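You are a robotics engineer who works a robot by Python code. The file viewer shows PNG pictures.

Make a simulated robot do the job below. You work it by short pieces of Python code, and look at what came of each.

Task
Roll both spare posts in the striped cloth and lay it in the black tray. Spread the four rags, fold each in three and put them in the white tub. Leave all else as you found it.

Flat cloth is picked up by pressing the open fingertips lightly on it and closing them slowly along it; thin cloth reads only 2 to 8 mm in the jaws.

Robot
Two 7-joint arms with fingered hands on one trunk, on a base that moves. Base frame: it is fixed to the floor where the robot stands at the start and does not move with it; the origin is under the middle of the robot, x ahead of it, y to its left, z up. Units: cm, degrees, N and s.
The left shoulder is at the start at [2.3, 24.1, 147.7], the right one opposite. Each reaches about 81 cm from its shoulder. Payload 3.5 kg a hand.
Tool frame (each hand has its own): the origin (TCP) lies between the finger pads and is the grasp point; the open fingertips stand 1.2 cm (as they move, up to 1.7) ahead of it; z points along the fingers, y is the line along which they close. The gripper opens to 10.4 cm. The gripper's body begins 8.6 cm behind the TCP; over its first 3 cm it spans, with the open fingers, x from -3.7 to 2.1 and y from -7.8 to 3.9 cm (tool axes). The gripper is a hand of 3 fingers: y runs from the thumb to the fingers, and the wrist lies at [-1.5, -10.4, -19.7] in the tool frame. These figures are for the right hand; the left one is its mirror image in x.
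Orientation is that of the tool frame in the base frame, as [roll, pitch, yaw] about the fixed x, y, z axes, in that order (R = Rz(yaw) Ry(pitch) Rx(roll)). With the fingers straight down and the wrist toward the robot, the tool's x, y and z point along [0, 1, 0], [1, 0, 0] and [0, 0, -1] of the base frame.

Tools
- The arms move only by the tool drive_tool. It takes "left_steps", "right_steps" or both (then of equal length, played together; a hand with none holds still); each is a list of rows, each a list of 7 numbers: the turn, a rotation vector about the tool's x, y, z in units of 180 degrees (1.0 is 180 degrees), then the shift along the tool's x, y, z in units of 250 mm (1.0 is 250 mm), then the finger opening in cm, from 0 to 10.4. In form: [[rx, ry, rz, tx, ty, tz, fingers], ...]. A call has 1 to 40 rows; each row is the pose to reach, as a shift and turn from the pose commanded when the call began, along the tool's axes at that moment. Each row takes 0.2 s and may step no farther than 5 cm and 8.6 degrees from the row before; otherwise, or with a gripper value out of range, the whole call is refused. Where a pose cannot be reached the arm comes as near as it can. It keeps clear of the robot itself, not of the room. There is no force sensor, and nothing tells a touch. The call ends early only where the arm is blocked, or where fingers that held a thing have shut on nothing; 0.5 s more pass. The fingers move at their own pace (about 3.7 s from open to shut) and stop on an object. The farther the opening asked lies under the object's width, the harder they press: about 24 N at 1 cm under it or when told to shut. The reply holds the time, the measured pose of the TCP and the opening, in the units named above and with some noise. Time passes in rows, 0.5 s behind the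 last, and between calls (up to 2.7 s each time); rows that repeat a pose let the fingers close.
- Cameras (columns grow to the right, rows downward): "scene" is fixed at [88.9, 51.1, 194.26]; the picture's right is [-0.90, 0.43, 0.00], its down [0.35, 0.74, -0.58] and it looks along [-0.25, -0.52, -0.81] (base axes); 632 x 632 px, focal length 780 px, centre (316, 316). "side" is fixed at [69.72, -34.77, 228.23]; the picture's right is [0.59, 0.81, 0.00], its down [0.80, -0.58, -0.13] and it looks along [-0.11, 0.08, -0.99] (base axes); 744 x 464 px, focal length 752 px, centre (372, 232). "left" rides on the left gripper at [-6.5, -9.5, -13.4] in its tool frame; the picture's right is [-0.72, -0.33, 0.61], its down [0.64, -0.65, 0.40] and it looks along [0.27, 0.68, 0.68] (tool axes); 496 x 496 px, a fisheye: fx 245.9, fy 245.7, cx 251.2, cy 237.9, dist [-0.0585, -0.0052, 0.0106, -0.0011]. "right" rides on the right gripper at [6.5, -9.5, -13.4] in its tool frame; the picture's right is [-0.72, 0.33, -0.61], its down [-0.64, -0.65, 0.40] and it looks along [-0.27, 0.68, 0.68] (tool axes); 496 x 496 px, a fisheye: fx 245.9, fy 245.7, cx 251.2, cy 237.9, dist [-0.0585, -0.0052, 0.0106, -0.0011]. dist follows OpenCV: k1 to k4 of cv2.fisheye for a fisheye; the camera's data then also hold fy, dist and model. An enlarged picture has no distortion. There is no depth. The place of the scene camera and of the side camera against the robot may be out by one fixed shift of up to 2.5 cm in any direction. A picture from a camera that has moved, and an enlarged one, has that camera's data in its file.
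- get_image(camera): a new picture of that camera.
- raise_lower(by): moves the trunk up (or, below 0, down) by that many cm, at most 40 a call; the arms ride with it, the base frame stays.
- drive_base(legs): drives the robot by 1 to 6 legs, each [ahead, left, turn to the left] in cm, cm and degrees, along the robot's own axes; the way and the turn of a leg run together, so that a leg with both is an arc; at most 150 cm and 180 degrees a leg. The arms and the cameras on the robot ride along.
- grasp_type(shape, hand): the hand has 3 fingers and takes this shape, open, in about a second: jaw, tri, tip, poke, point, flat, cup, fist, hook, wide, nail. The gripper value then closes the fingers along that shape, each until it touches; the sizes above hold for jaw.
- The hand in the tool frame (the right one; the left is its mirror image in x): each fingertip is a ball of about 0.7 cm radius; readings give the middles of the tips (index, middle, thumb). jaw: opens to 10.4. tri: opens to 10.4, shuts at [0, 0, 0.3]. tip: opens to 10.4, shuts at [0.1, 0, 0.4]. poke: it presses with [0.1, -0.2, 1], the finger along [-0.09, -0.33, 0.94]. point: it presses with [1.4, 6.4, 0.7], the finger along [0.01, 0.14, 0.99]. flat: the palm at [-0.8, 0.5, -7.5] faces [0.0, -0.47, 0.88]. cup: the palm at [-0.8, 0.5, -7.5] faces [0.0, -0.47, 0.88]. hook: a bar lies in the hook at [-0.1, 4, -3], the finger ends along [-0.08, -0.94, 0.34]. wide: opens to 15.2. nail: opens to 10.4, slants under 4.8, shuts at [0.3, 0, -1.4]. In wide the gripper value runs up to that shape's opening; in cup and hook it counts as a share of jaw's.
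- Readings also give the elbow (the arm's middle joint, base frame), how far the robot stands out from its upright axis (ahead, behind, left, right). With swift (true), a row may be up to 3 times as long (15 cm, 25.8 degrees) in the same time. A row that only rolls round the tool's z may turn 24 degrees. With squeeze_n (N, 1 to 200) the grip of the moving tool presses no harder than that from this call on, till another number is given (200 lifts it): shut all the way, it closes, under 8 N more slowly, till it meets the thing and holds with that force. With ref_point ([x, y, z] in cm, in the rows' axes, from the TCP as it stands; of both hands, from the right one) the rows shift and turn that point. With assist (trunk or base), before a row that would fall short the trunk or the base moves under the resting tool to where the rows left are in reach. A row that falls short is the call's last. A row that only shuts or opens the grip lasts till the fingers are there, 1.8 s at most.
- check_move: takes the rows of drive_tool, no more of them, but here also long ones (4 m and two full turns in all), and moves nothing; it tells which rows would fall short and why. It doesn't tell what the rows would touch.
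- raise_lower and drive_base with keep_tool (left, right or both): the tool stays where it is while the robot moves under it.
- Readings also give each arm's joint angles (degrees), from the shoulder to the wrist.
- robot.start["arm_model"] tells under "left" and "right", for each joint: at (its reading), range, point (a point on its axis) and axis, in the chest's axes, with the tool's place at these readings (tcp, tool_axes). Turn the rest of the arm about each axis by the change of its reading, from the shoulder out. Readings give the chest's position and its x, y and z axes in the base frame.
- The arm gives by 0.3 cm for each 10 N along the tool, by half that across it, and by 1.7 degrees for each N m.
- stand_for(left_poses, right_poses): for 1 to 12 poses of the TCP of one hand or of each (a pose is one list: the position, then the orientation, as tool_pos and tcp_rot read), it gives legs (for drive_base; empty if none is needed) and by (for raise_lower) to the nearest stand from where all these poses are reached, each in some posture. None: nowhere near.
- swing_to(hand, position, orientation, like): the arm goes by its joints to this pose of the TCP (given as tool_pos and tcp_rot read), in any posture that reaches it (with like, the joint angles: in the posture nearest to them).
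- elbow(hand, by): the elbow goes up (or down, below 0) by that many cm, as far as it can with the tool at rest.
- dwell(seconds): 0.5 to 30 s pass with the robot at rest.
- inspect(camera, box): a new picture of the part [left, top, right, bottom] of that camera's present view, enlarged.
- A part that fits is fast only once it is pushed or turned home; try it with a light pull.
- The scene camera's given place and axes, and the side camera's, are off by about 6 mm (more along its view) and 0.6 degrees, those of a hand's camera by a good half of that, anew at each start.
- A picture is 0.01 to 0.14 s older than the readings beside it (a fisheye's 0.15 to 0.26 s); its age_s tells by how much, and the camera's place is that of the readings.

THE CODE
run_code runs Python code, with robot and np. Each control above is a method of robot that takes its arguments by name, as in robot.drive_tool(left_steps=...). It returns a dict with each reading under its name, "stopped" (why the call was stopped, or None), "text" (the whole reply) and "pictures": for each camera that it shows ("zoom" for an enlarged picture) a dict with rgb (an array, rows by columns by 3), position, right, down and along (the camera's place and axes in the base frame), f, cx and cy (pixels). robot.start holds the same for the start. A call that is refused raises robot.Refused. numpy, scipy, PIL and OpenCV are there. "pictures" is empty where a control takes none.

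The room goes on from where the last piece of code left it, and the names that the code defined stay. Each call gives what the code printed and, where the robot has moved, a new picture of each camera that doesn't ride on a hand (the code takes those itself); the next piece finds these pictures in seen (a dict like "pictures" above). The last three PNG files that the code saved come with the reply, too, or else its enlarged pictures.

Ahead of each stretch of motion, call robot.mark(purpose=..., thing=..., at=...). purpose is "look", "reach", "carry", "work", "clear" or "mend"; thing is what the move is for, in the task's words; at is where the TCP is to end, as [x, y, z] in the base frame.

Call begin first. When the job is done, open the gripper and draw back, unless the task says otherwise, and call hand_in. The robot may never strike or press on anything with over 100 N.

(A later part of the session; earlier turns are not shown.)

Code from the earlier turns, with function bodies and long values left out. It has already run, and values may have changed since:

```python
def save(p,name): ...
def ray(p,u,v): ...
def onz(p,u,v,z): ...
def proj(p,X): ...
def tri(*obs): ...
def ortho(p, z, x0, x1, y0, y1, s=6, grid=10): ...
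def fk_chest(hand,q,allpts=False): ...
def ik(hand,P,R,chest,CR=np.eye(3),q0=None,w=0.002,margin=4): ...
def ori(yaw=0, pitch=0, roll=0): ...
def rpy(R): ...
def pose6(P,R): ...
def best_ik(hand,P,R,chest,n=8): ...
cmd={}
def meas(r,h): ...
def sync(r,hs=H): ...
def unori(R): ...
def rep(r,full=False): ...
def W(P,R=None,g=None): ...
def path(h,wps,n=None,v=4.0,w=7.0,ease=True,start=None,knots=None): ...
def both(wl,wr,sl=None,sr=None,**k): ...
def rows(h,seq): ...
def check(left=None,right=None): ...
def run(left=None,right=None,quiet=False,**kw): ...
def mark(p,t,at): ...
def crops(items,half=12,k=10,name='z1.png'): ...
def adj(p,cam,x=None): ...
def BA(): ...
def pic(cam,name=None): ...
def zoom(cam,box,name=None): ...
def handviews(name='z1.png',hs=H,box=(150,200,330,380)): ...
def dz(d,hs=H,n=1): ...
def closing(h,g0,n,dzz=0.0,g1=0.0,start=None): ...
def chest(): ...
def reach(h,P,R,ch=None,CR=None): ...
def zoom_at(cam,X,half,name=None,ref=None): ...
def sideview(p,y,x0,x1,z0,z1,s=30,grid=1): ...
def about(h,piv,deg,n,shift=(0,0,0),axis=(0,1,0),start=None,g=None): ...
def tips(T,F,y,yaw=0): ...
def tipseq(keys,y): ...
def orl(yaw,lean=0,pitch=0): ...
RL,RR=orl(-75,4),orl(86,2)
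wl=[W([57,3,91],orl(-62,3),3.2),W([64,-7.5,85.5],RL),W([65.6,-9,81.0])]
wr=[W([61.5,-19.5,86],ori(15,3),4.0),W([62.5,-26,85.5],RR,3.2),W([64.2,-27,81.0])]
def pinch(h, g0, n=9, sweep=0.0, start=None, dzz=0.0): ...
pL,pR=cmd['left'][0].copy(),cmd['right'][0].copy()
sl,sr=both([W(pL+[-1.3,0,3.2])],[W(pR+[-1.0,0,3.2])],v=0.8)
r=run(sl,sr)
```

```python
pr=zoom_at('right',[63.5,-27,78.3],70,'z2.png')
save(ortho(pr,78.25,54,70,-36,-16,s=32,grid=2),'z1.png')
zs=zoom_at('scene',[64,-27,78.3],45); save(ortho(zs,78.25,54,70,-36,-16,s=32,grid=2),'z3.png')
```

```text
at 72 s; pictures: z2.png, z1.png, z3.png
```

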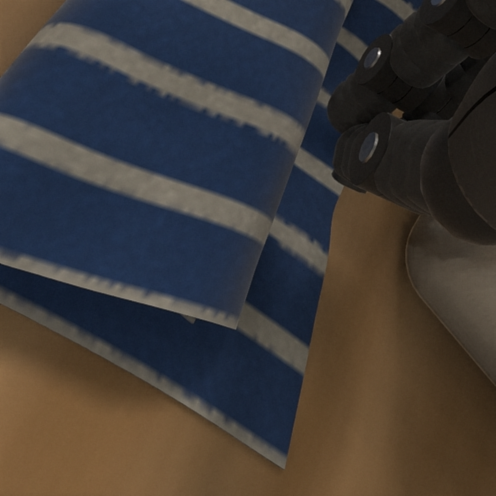

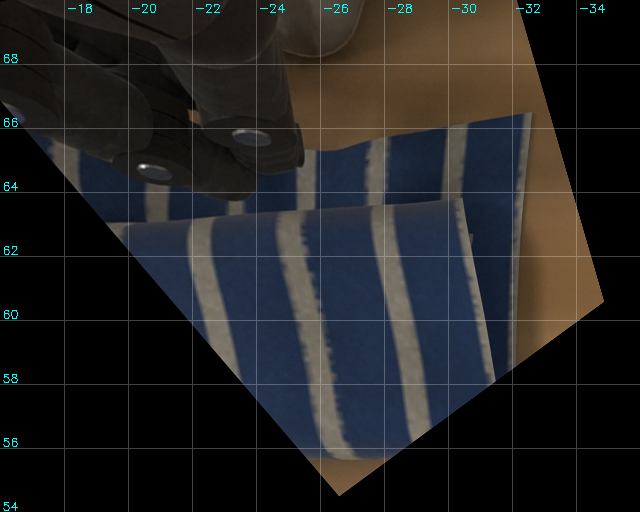

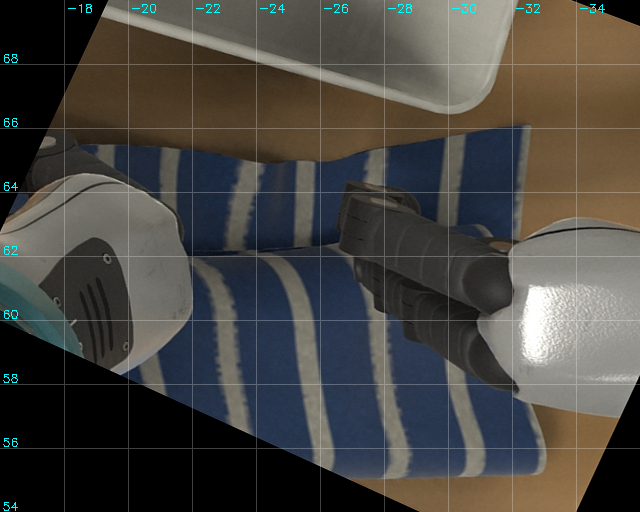

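```python
RR=orl(93,0)
mark('mend','striped cloth',[64.6,-29.0,79.0])
s=path('right',[W([64.0,-28,82.0],RR),W([64.6,-29.0,80.6])],n=7); s=[(p,R,3.8) for p,R,g in s]
s+=path('right',[W([64.6,-29.0,79.0])],n=3,start=s[-1]); s+=[s[-1]]
s+=pinch('right',3.8,n=10,sweep=0.3,start=s[-1])
check(right=s)
r=run(right=s); print(r['right_fingertips'])
handviews(box=(130,170,350,390)); zs=zoom('scene',[200,250,380,430],'z2.png')
```

```text
check: every row is in reach
right fingertips at the last pose, as now bent (base frame): [[63.8, -28.0, 78.5], [65.7, -27.8, 78.6], [64.5, -28.8, 78.8]]
t 77.4 stopped None
  left [ 64.48 -10.1   82.2 ] ypr [-75.3   0.9   3.7] gap 0.0 | err [-0.11 -0.02 -0.05] 0.3 q [ 48   7 -52  56  63 -54 -50] elb [38.8, 15.1, 107.0]
  right [ 64.52 -28.32  79.12] ypr [93.1  0.6  0. ] gap 0.56 | err [-0.05  0.11  0.12] 0.6 q [  58   13  -51   22   91  -71 -103] elb [41.6, -38.8, 111.2]
[[0.38, 0.88, 0.36], [-1.06, 0.49, 0.23], [-0.15, -0.42, -0.06]]
at 77 s; pictures: scene, side, z1.png, z2.png
```

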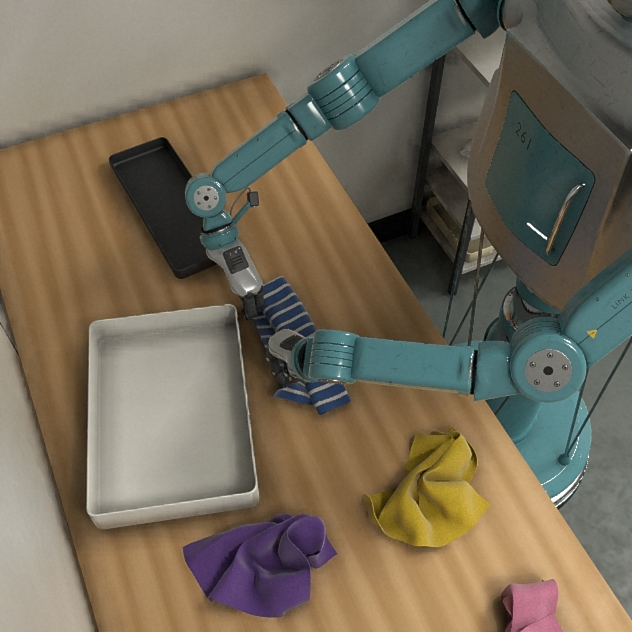

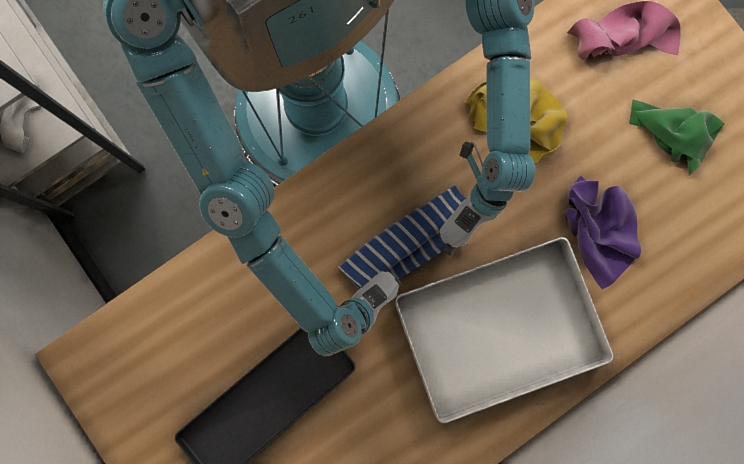

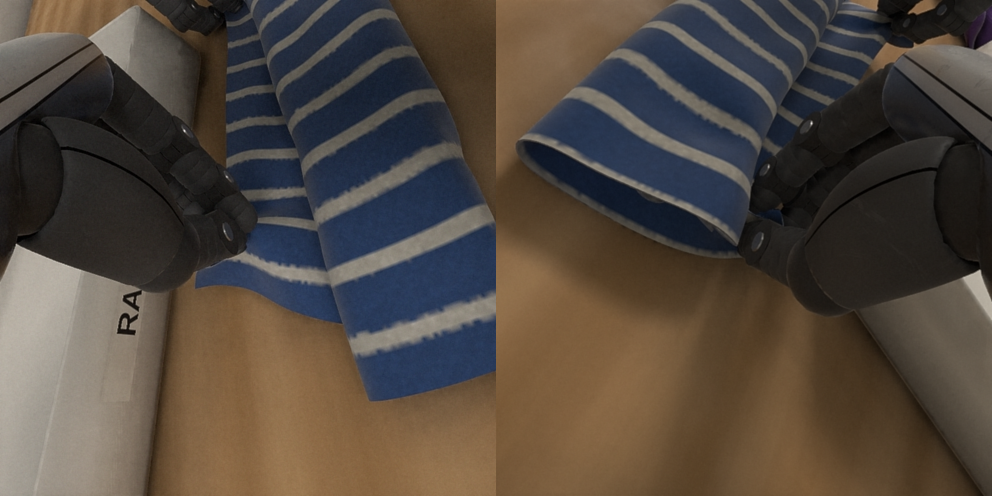

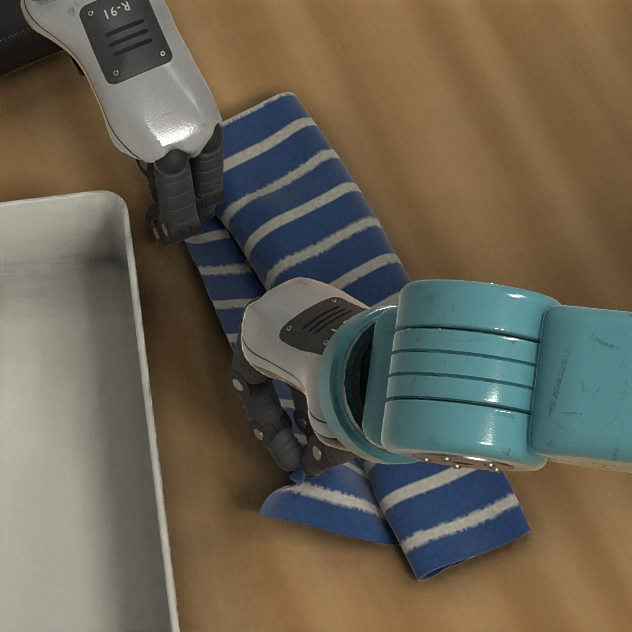

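```python
mark('mend','striped cloth',[60,-28.2,86.2])
sl,sr=both([W([64.0,-10.1,83.0]),W([62.3,-10.1,85.2]),W([60.3,-10.1,87.2],orl(-78,10))],[W([63.7,-28.2,81.6]),W([62.2,-28.2,84.1]),W([60.2,-28.2,86.2],orl(88,10))],v=0.8,knots=[3,4,4])
r=run(sl,sr); print(r['left_fingertips'],r['right_fingertips'])
handviews(box=(90,130,350,390)); zs=zoom('scene',[220,240,410,430],'z2.png')
```

```text
t 80.0 stopped None
  left [ 60.24 -10.13  87.11] ypr [-78.4   1.9   9.6] gap 0.0 | err [-0.06 -0.03 -0.09] 0.4 q [ 44  17 -56  84  54 -58 -35] elb [36.7, 20.4, 105.8]
  right [ 60.19 -28.18  86.16] ypr [88.3  0.7 -9.6] gap 0.55 | err [-0.01  0.02 -0.04] 0.6 q [ 43  40 -52  84  84 -60 -69] elb [33.4, -51.6, 109.5]
[[-0.41, -0.1, 0.17], [1.16, 0.68, 0.4], [0.43, -0.33, 0.13]] [[0.38, 0.88, 0.36], [-1.04, 0.5, 0.12], [-0.15, -0.42, -0.06]]
at 80 s; pictures: scene, side, z1.png, z2.png
```

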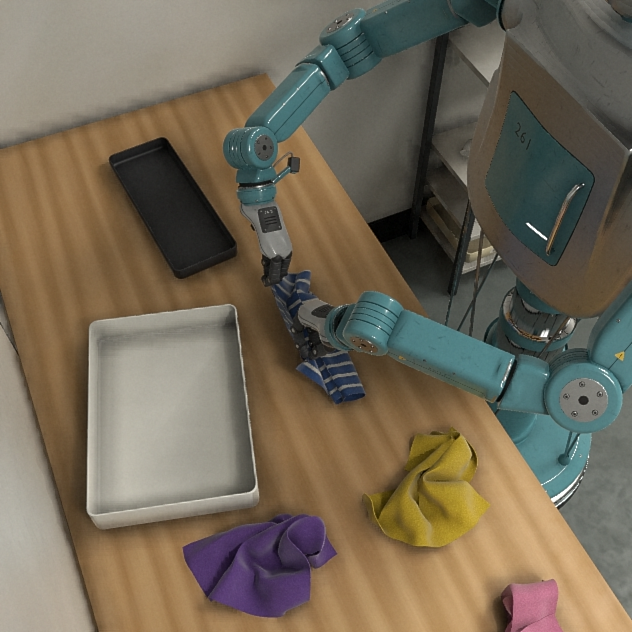

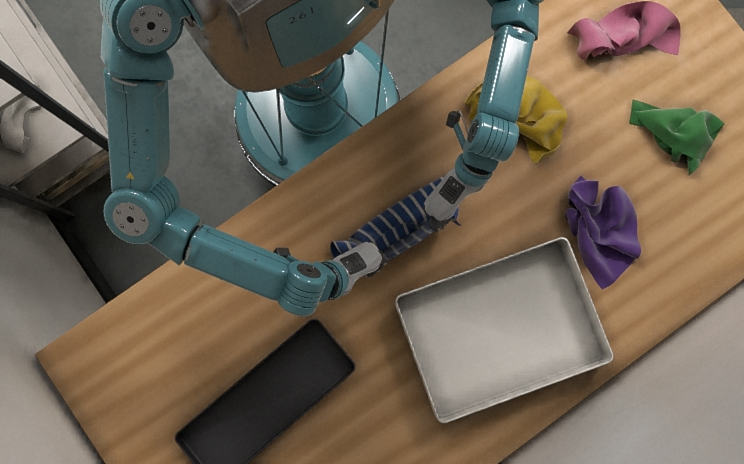

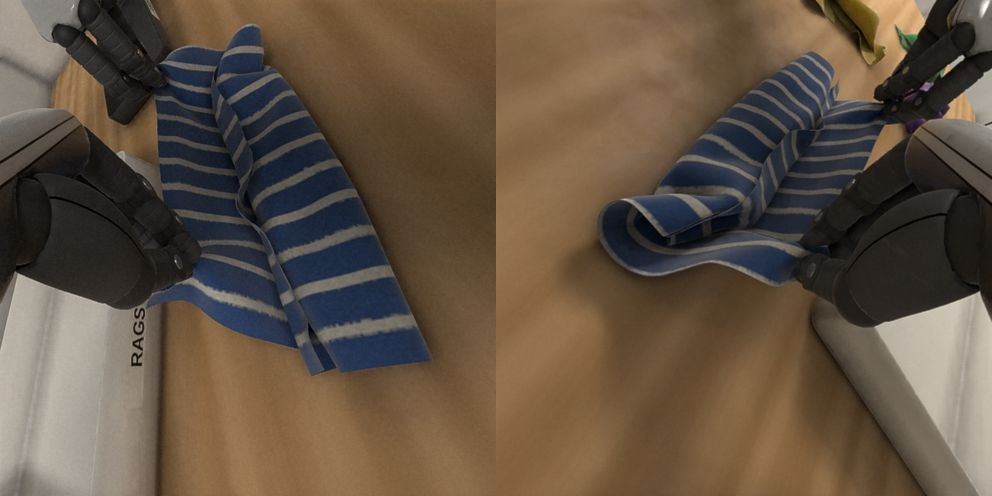

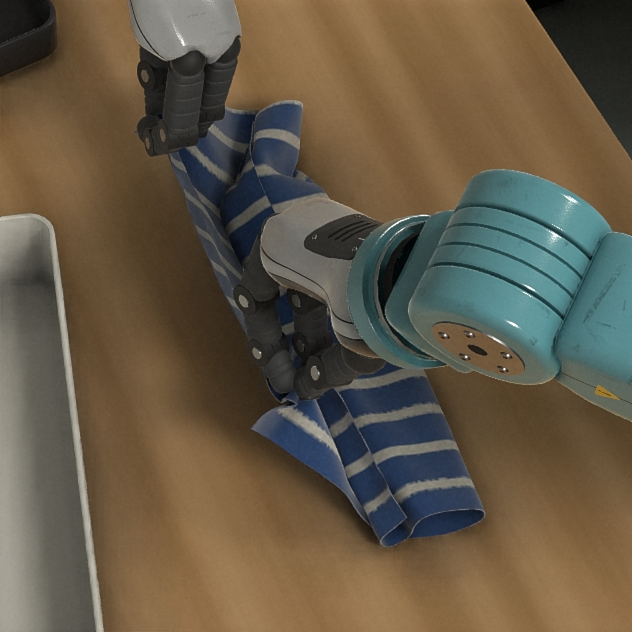

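```python
mark('mend','striped cloth',[56.5,-28.2,89.8])
sl,sr=both([W([58.4,-10.1,89.0]),W([56.5,-10.1,90.6],orl(-80,14))],[W([58.4,-28.2,88.1]),W([56.5,-28.2,89.8],orl(86,14))],v=0.6)
r=run(sl,sr); print(r['left_fingertips'],r['right_fingertips'])
handviews(box=(90,130,350,390)); zs=zoom('scene',[230,230,420,420],'z2.png'); zz=zoom('side',[290,150,490,320],'z3.png')
```

```text
t 82.4 stopped None
  left [ 56.47 -10.07  90.49] ypr [-80.3   2.3  13.7] gap 0.0 | err [-0.03  0.03 -0.11] 0.1 q [ 41  22 -56 101  47 -62 -27] elb [35.2, 22.9, 105.3]
  right [ 56.45 -28.15  89.78] ypr [ 86.2   1.4 -13.8] gap 0.55 | err [-0.05  0.05 -0.02] 0.4 q [ 38  49 -50 103  78 -55 -56] elb [30.0, -55.4, 110.7]
[[-0.41, -0.1, 0.17], [1.16, 0.68, 0.4], [0.43, -0.33, 0.13]] [[0.38, 0.88, 0.36], [-1.04, 0.5, 0.12], [-0.15, -0.42, -0.06]]
at 83 s; pictures: scene, side, z1.png, z2.png, z3.png
```

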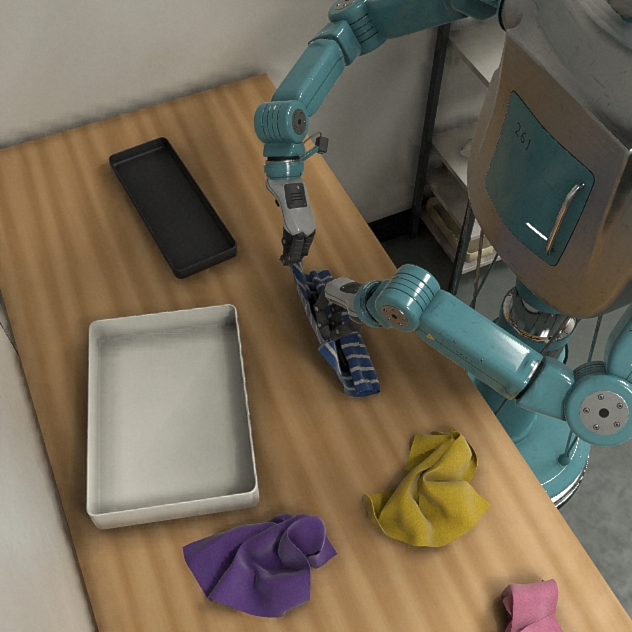

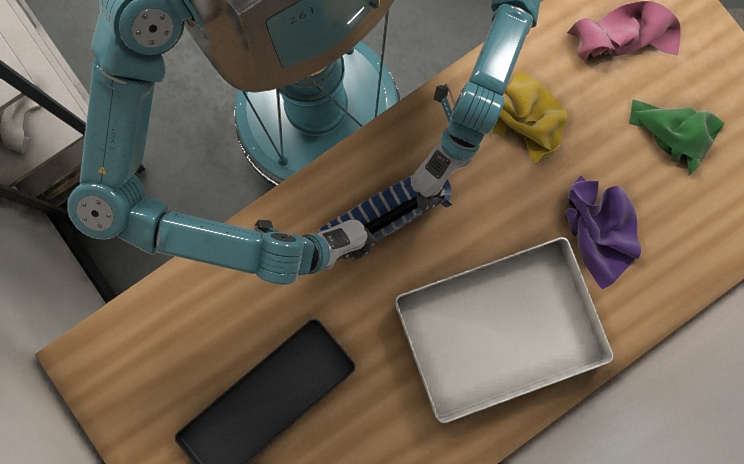

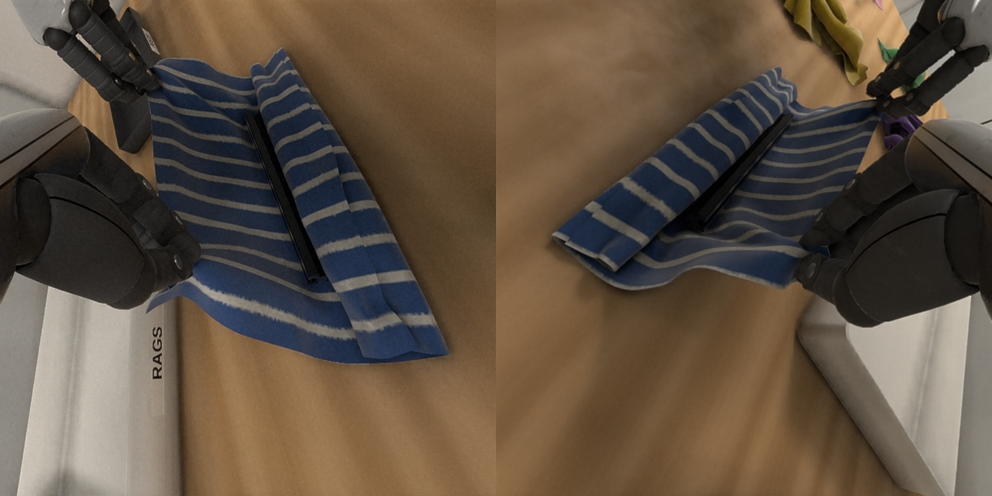

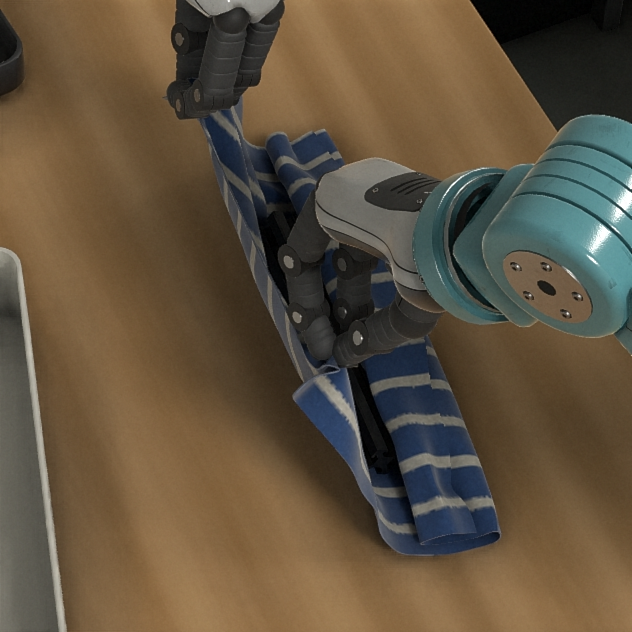

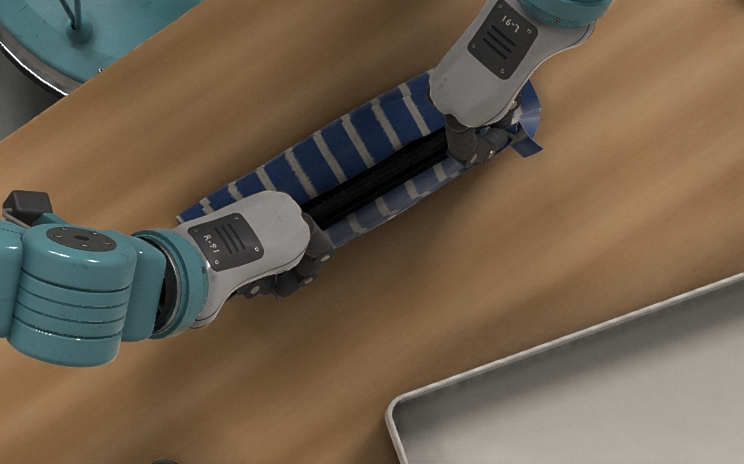

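```python
a1=zoom_at('left',[52,-7,79.5],42,'z1.png'); a3=zoom_at('right',[50.5,-28,79.5],42,'z2.png'); a2=zoom_at('scene',[53,-6,79.5],32,'z3.png')
```

```text
at 83 s; pictures: z1.png, z2.png, z3.png
```

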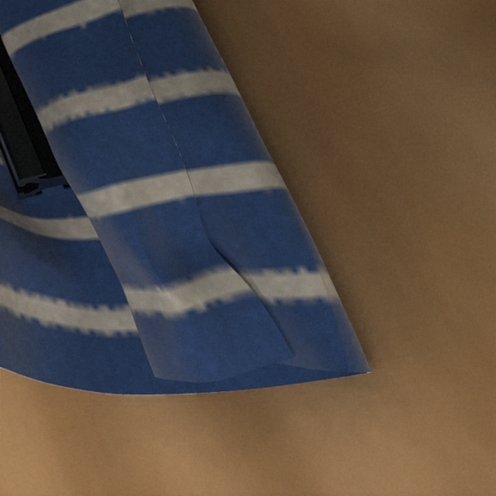

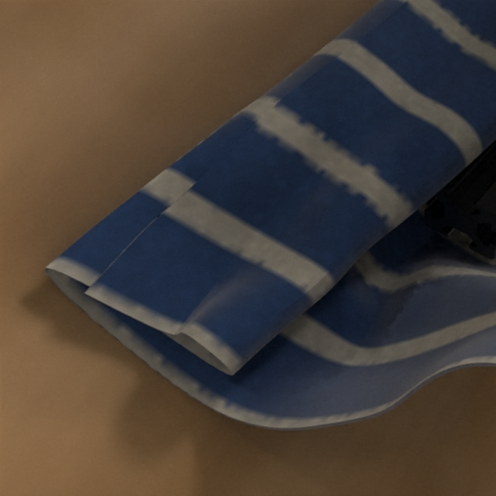

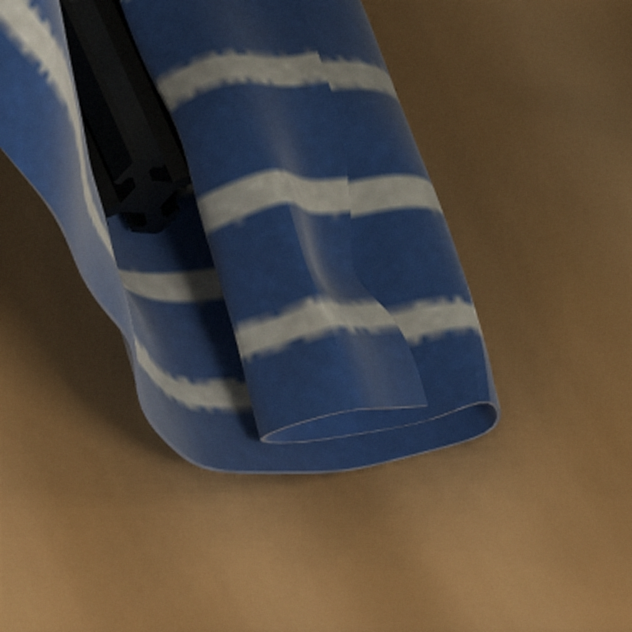

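```python
print('rear fold',tri((a2,497,415),(a1,371,373)))
print('front fold',tri((a2,261,437),(a1,157,378)))
print('strip corner',tri((a2,427,406),(a1,296,354)))
print('post end',tri((a2,148,195),(a1,28,183)))
pl=zoom_at('left',[53,-17,80],75,'z1.png'); pr=zoom_at('right',[53,-17,80],75,'z2.png')
save(np.vstack([ortho(zz,80.5,44,62,-36,2,s=22,grid=2),ortho(pl,80.5,44,62,-36,2,s=22,grid=2),ortho(pr,80.5,44,62,-36,2,s=22,grid=2)]),'z3.png')
```

```text
rear fold (array([50.92, -3.06, 78.99]), [0.1, 0.1])
front fold (array([54.89, -4.18, 79.38]), [0.1, 0.1])
strip corner (array([51.95, -3.74, 79.02]), [0.06, 0.06])
post end (array([54.91, -8.89, 80.6 ]), [0.14, 0.14])
at 83 s; pictures: z1.png, z2.png, z3.png
```

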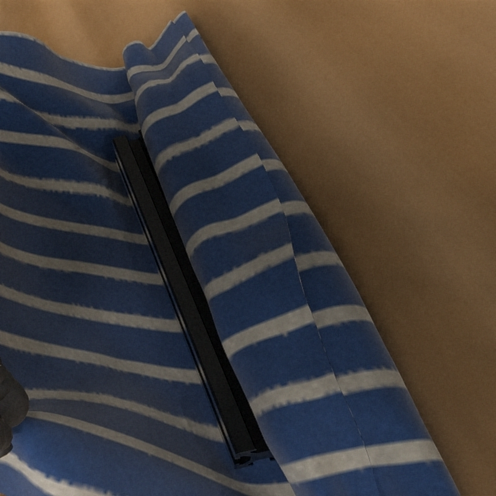

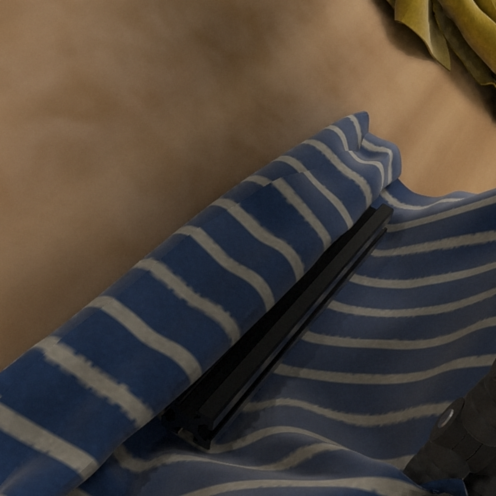

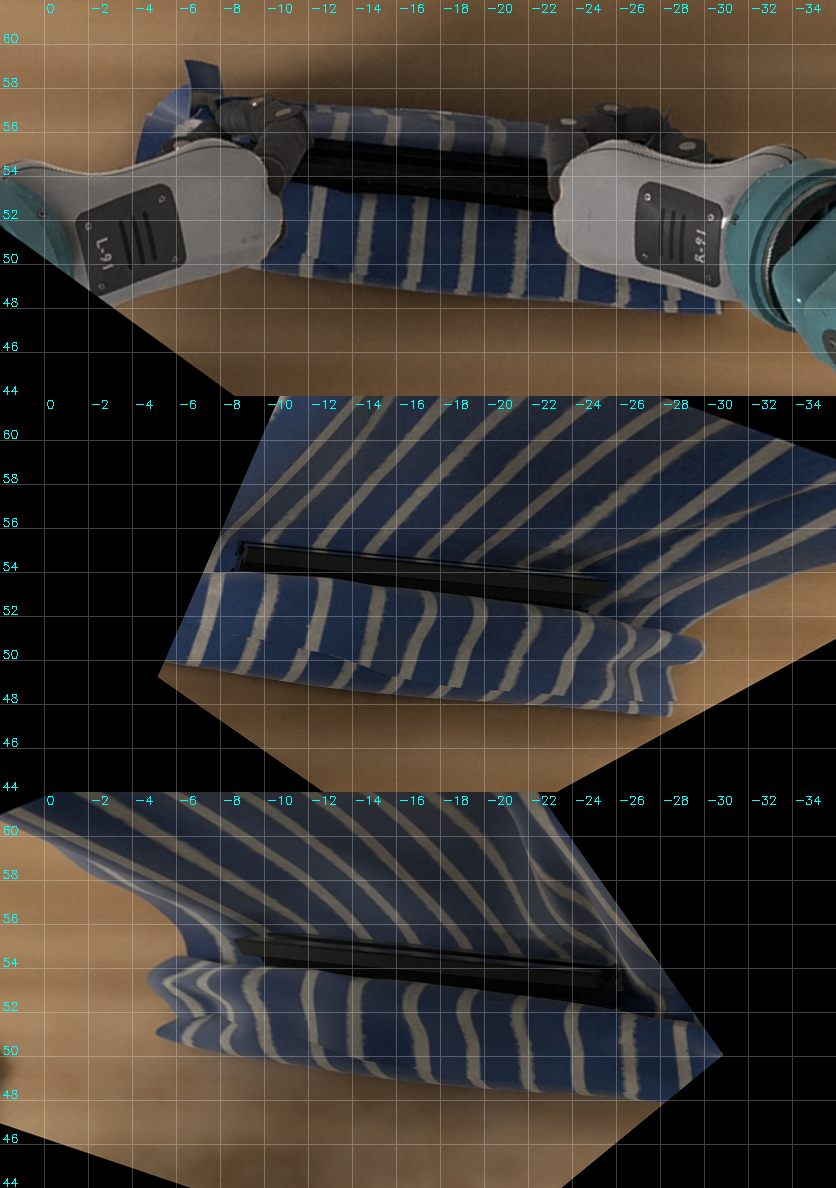

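```python
def unpinch(h,g1,n=7,sweep=0.0,start=None):
    P,R,_=cmd[h] if start is None else start
    yh=R[:,1].copy(); yh[2]=0; yh/=np.linalg.norm(yh)
    return [(P-yh*sweep*0.5*g,R,float(g)) for g in np.linspace(0,g1,n+1)[1:]]
mark('mend','striped cloth',[63.8,-28.6,79.2])
sl,sr=both([W([60.6,-10.1,87.2],orl(-78,9)),W([64,-10.1,83],orl(-75,4)),W([65.4,-10.1,80.2])],[W([60,-28.2,86.6],orl(88,9)),W([62.8,-28.2,82.6],orl(88,2)),W([63.8,-28.3,80.2])],v=1.5,knots=[4,4,3])
sl+=path('left',[W([65.5,-10.1,79.2])],n=2,start=sl[-1]); sr+=path('right',[W([63.8,-28.3,79.2])],n=2,start=sr[-1])
sl+=unpinch('left',3.2,sweep=0.7,start=sl[-1]); sr+=unpinch('right',3.6,sweep=0.5,start=sr[-1])
sl+=[sl[-1]]; sr+=[sr[-1]]
a_,b_=both([W(sl[-1][0]+[-0.5,0,3]),W([57,-10,86.5],orl(-80,2))],[W(sr[-1][0]+[-0.5,0,3]),W([56,-26,86.5],orl(84,0))],sl=sl[-1],sr=sr[-1],v=2.2)
sl+=a_; sr+=b_
check(sl,sr)
r=run(sl,sr)
zs=zoom('scene',[210,240,410,440],'z2.png')
pl=zoom_at('left',[54,-14,79],95); pr=zoom_at('right',[54,-21,79],95)
save(np.hstack([pl['rgb'],pr['rgb']]),'z1.png')
save(np.vstack([ortho(pl,79.5,44,68,-36,2,s=22,grid=2),ortho(pr,79.5,44,68,-36,2,s=22,grid=2)]),'z3.png')
```

```text
check: every row is in reach
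left fingertips at the last pose, as now bent (base frame): [[56.6, -10.1, 86.2], [58.2, -10.4, 86.1], [57.4, -9.6, 86.3]]
right fingertips at the last pose, as now bent (base frame): [[55.6, -25.0, 86.2], [57.1, -25.6, 86.4], [56.0, -26.4, 86.5]]
t 88.5 stopped None
  left [56.95 -9.95 86.38] ypr [-79.9   0.2   2.1] gap 3.18 | err [-0.05  0.05 -0.12] 0.2 q [ 43  17 -55  85  58 -63 -35] elb [36.3, 20.5, 105.5]
  right [ 55.93 -25.95  86.46] ypr [84.1  0.2  0.1] gap 3.64 | err [-0.07  0.05 -0.04] 0.2 q [ 43  40 -54  89  82 -63 -54] elb [33.1, -51.8, 109.3]
at 89 s; pictures: scene, side, z2.png, z1.png, z3.png
```

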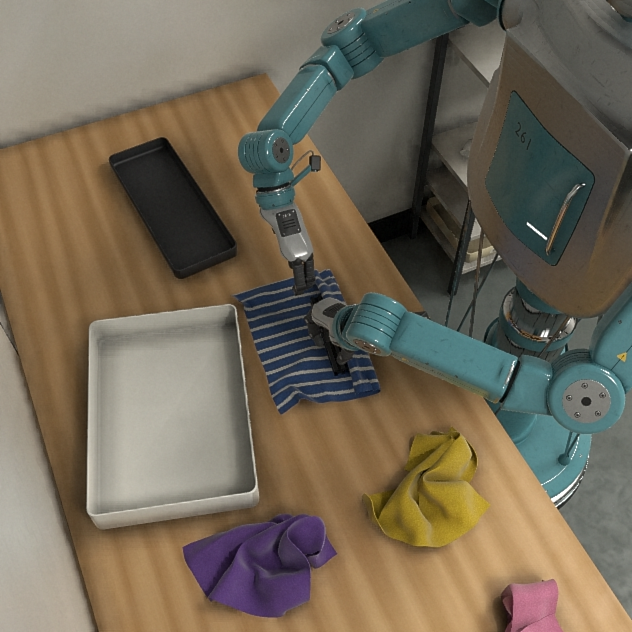

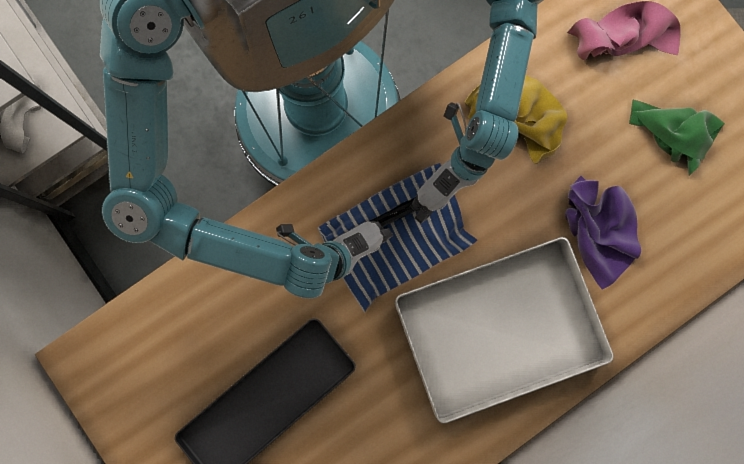

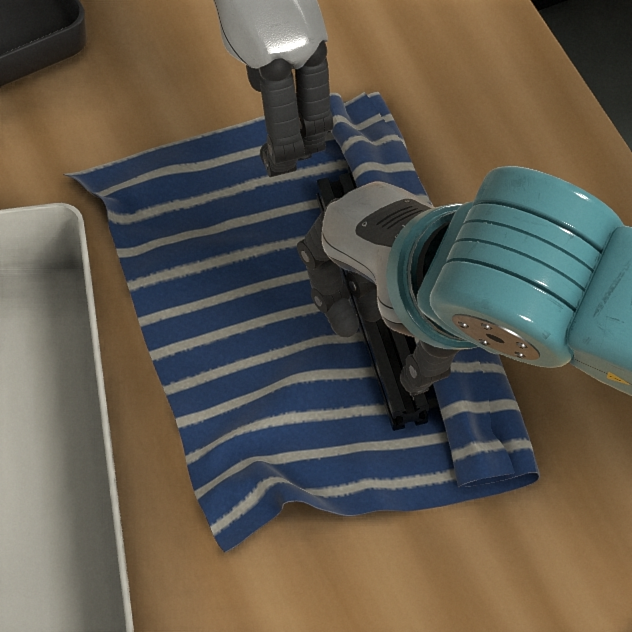

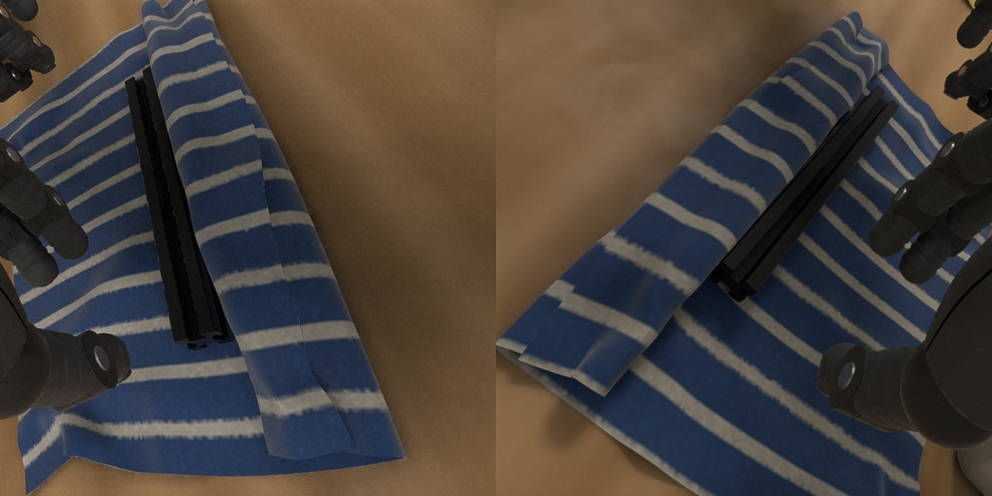

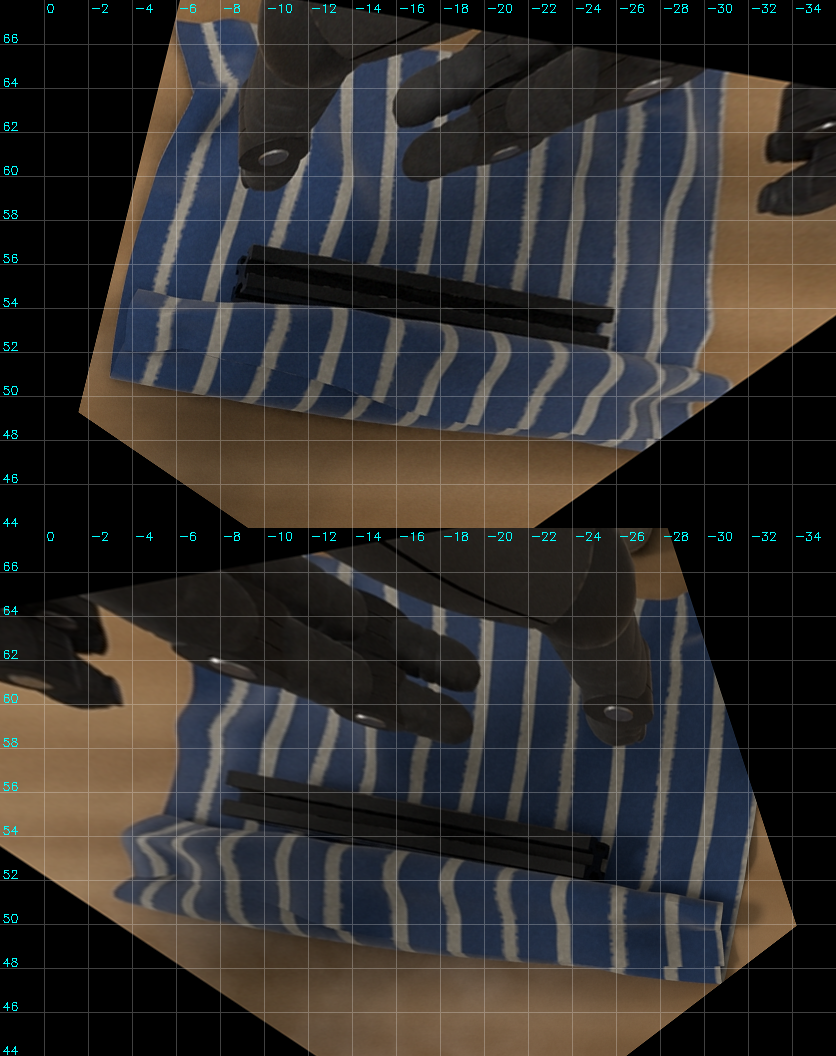

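```python
RL,RR=ori(-82,8),ori(80,8)
mark('mend','striped cloth',[46.3,-28.2,79.25])
sl,sr=both([W([53.6,-5.6,83],RL,0.6),W([53.1,-5.3,80.8])],[W([50,-28.3,83],RR,0.6),W([49.3,-28.6,80.8])],v=1.3)
sl+=path('left',[W([53.0,-5.3,79.42])],n=3,start=sl[-1]); sr+=path('right',[W([49.2,-28.6,79.42])],n=3,start=sr[-1])
sl+=path('left',[W([50.0,-4.9,79.35])],n=4,start=sl[-1]); sr+=path('right',[W([46.2,-28.2,79.35])],n=4,start=sr[-1])
check(sl,sr)
r=run(sl,sr); print(r['left_fingertips'],r['right_fingertips'])
zs=zoom('scene',[230,240,430,440],'z2.png')
handviews(box=(90,130,350,390))
```

```text
check: every row is in reach
left fingertips at the last pose, as now bent (base frame): [[49.7, -7.3, 79.2], [51.4, -7.0, 79.3], [49.6, -2.6, 78.7]]
right fingertips at the last pose, as now bent (base frame): [[46.0, -25.5, 79.3], [47.6, -25.8, 79.3], [45.7, -30.6, 78.7]]
t 92.0 stopped None
  left [49.96 -4.82 79.37] ypr [-81.9   7.7   0.3] gap 0.77 | err [-0.04  0.08  0.02] 0.4 q [ 27  29 -53  90  69 -50 -51] elb [29.0, 26.5, 102.9]
  right [ 46.13 -28.14  79.47] ypr [80.2  8.4  0. ] gap 0.7 | err [-0.07  0.06  0.12] 0.4 q [ 21  51 -51  98  89 -43 -66] elb [24.1, -56.1, 108.1]
[[-0.61, 0.95, 0.38], [1.09, 1.01, 0.39], [-0.04, -0.88, 0.17]] [[0.58, 1.0, 0.41], [-1.15, 1.03, 0.36], [-0.09, -1.02, 0.32]]
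at 92 s; pictures: scene, side, z2.png, z1.png
```

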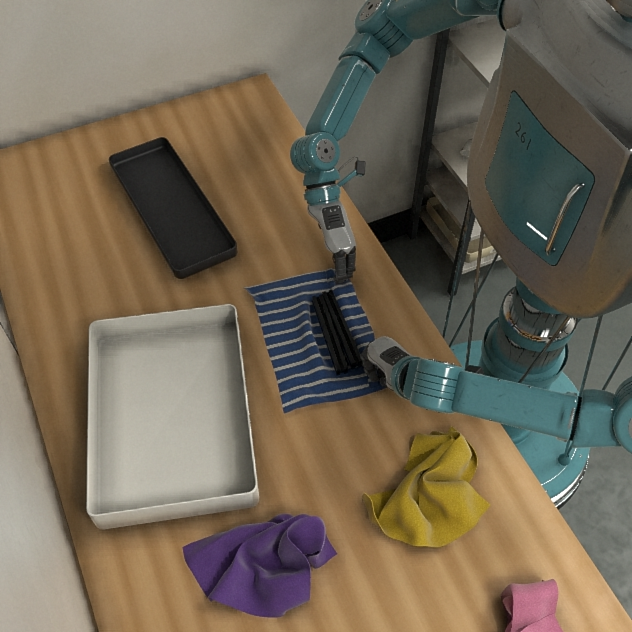

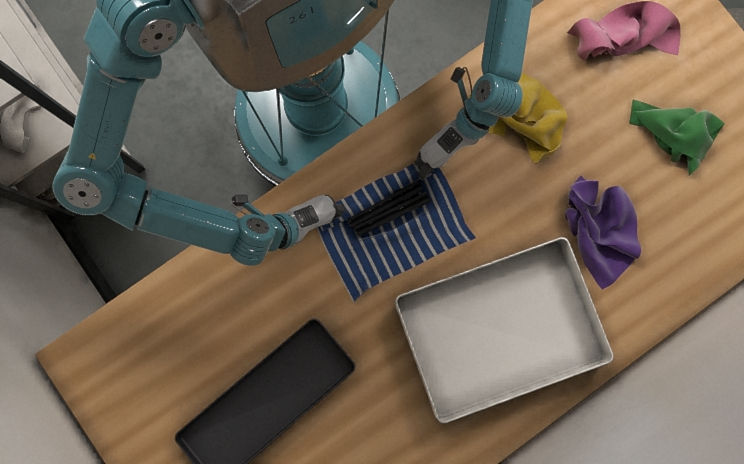

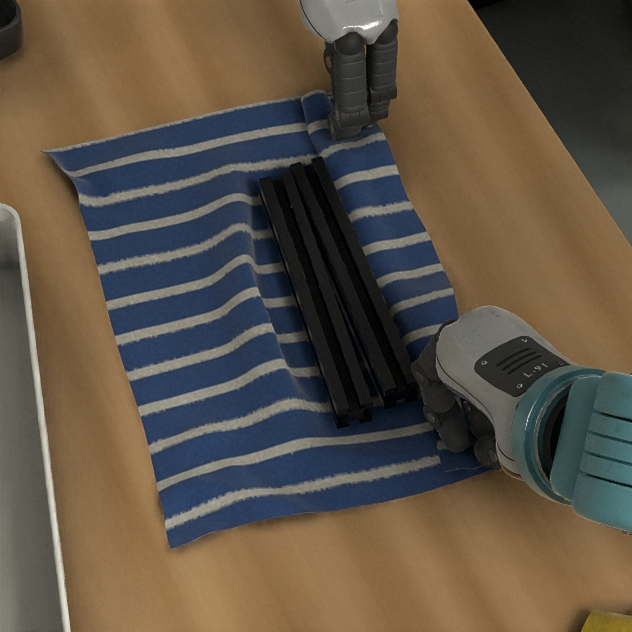

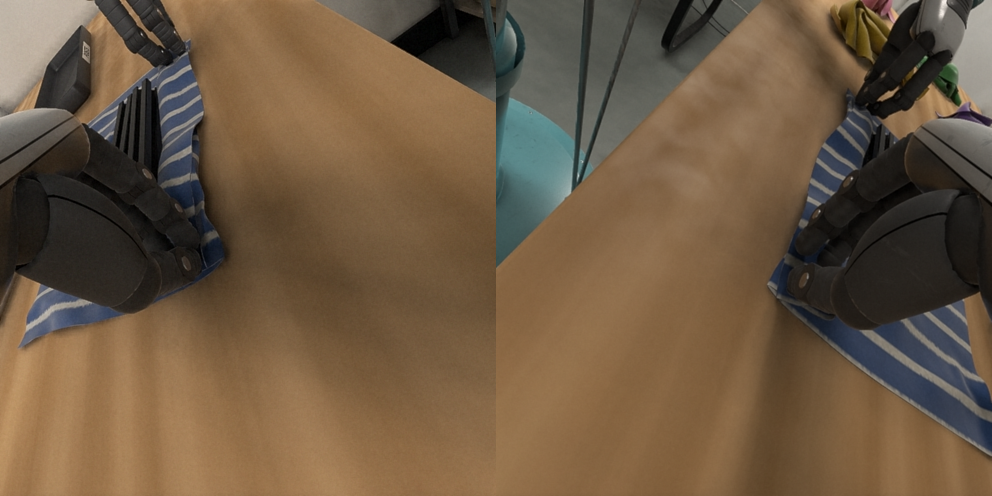

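```python
zz=zoom('side',[290,150,480,310]); 
zs=zoom_at('scene',[48,-16,79],62,'z2.png')
pl=zoom_at('left',[47,-16,78.5],55); pr=zoom_at('right',[47,-16,78.5],55)
save(np.hstack([pl['rgb'],pr['rgb']]),'z1.png')
save(np.vstack([ortho(zz,78.8,40,70,-36,2,s=22,grid=2),ortho(pl,78.5,40,54,-36,2,s=22,grid=2),ortho(pr,78.5,40,54,-36,2,s=22,grid=2)]),'z3.png')
```

```text
at 92 s; pictures: z2.png, z1.png, z3.png
```

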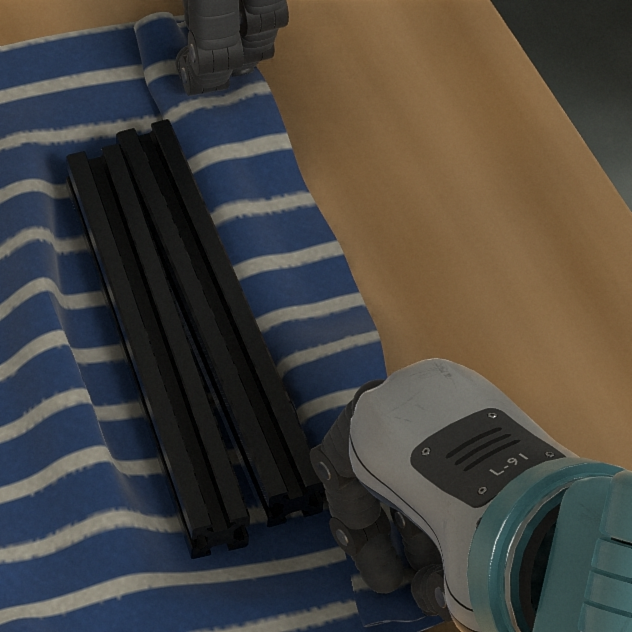

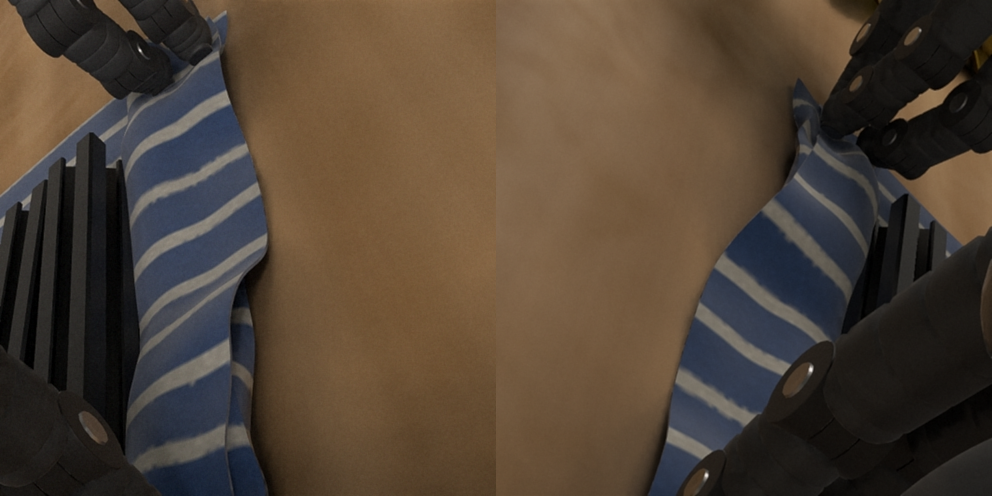

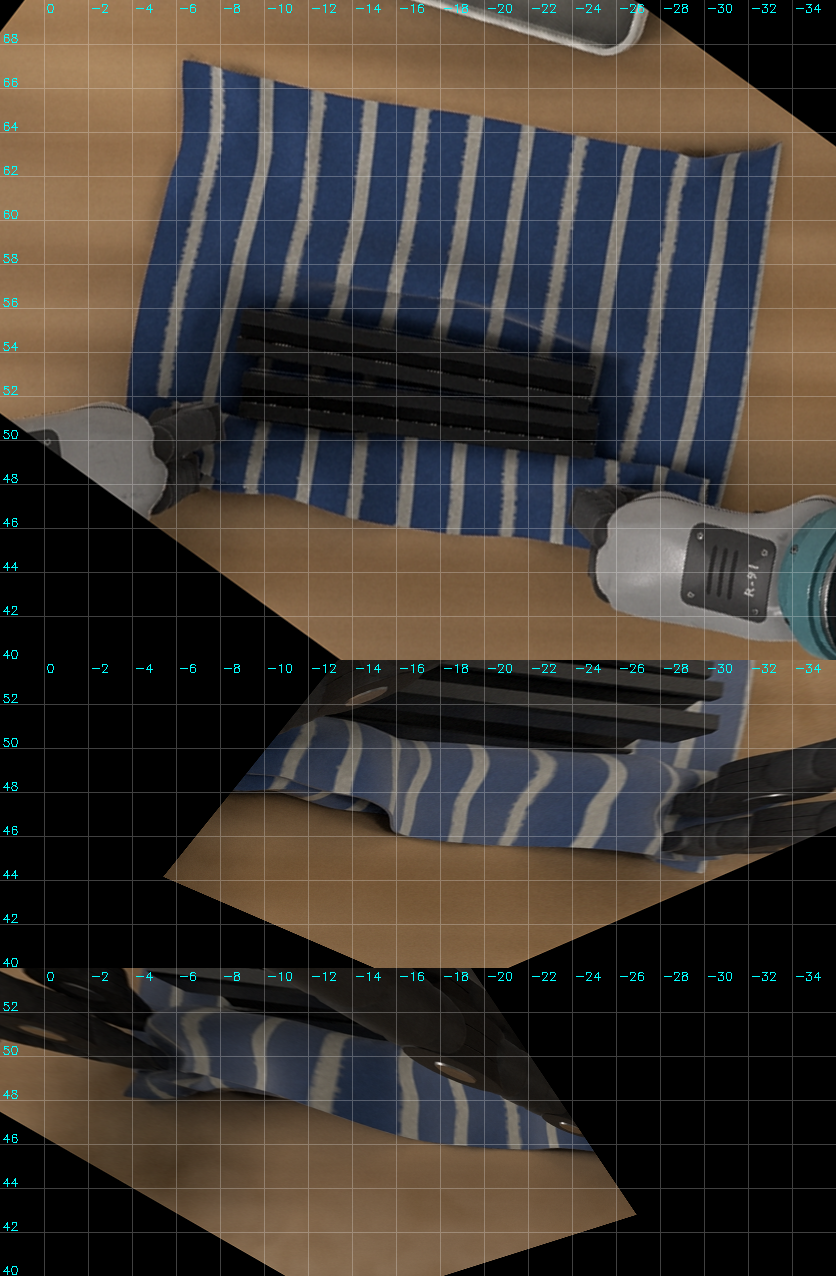

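```python
RB=ori(-8,-18)
def tcp_for(tip_w,R,tip_t): return np.array(tip_w,float)-R@np.array(tip_t,float)
ft=[-0.25,1.75,0.38]
p0=tcp_for([46.15,-19.5,78.8],RB,ft); p1=tcp_for([41.5,-18.9,78.8],RB,ft)
mark('mend','striped cloth',p1)
sl,sr=both([W([50,-4.6,82]),W([48,-1.5,86],ori(-80,0),3.4)],[W([46.1,-28,82.3],ori(72,6),1.2),W([45.2,-23,83.5],ori(25,-8),2.0),W(p0+[0,0,1.8],RB)],v=2,w=7)
sr+=path('right',[W(p0)],n=3,start=sr[-1]); sr+=path('right',[W(p1)],n=6,start=sr[-1])
check(sl+[sl[-1]]*9,sr)
r=run(sl,sr); print(r['right_fingertips'])
zs=zoom('scene',[250,240,450,440],'z2.png')
pl=zoom_at('left',[45,-16,78.5],75,'z1.png')
```

```text
check: every row is in reach
left fingertips at the last pose, as now bent (base frame): [[47.5, -2.3, 85.6], [49.2, -2.2, 85.6], [47.9, -0.9, 85.8]]
right fingertips at the last pose, as now bent (base frame): [[40.8, -17.9, 79.1], [40.6, -19.6, 79.1], [38.9, -18.3, 79.8]]
t 97.4 stopped None
  left [47.94 -1.52 85.94] ypr [-80.2  -0.1  -0.2] gap 3.3 | err [-0.06 -0.02 -0.06] 0.3 q [ 30  36 -52 109  61 -63 -31] elb [29.3, 30.1, 105.3]
  right [ 39.93 -18.39  79.78] ypr [ -8.  -18.    0.2] gap 2.06 | err [-0.07  0.05  0.08] 0.2 q [  2  15 -46 116  -6 -93  55] elb [17.4, -40.1, 97.9]
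[[0.65, 1.6, 0.33], [-1.07, 1.69, 0.42], [0.01, -1.79, 0.28]]
at 97 s; pictures: scene, side, z2.png, z1.png
```

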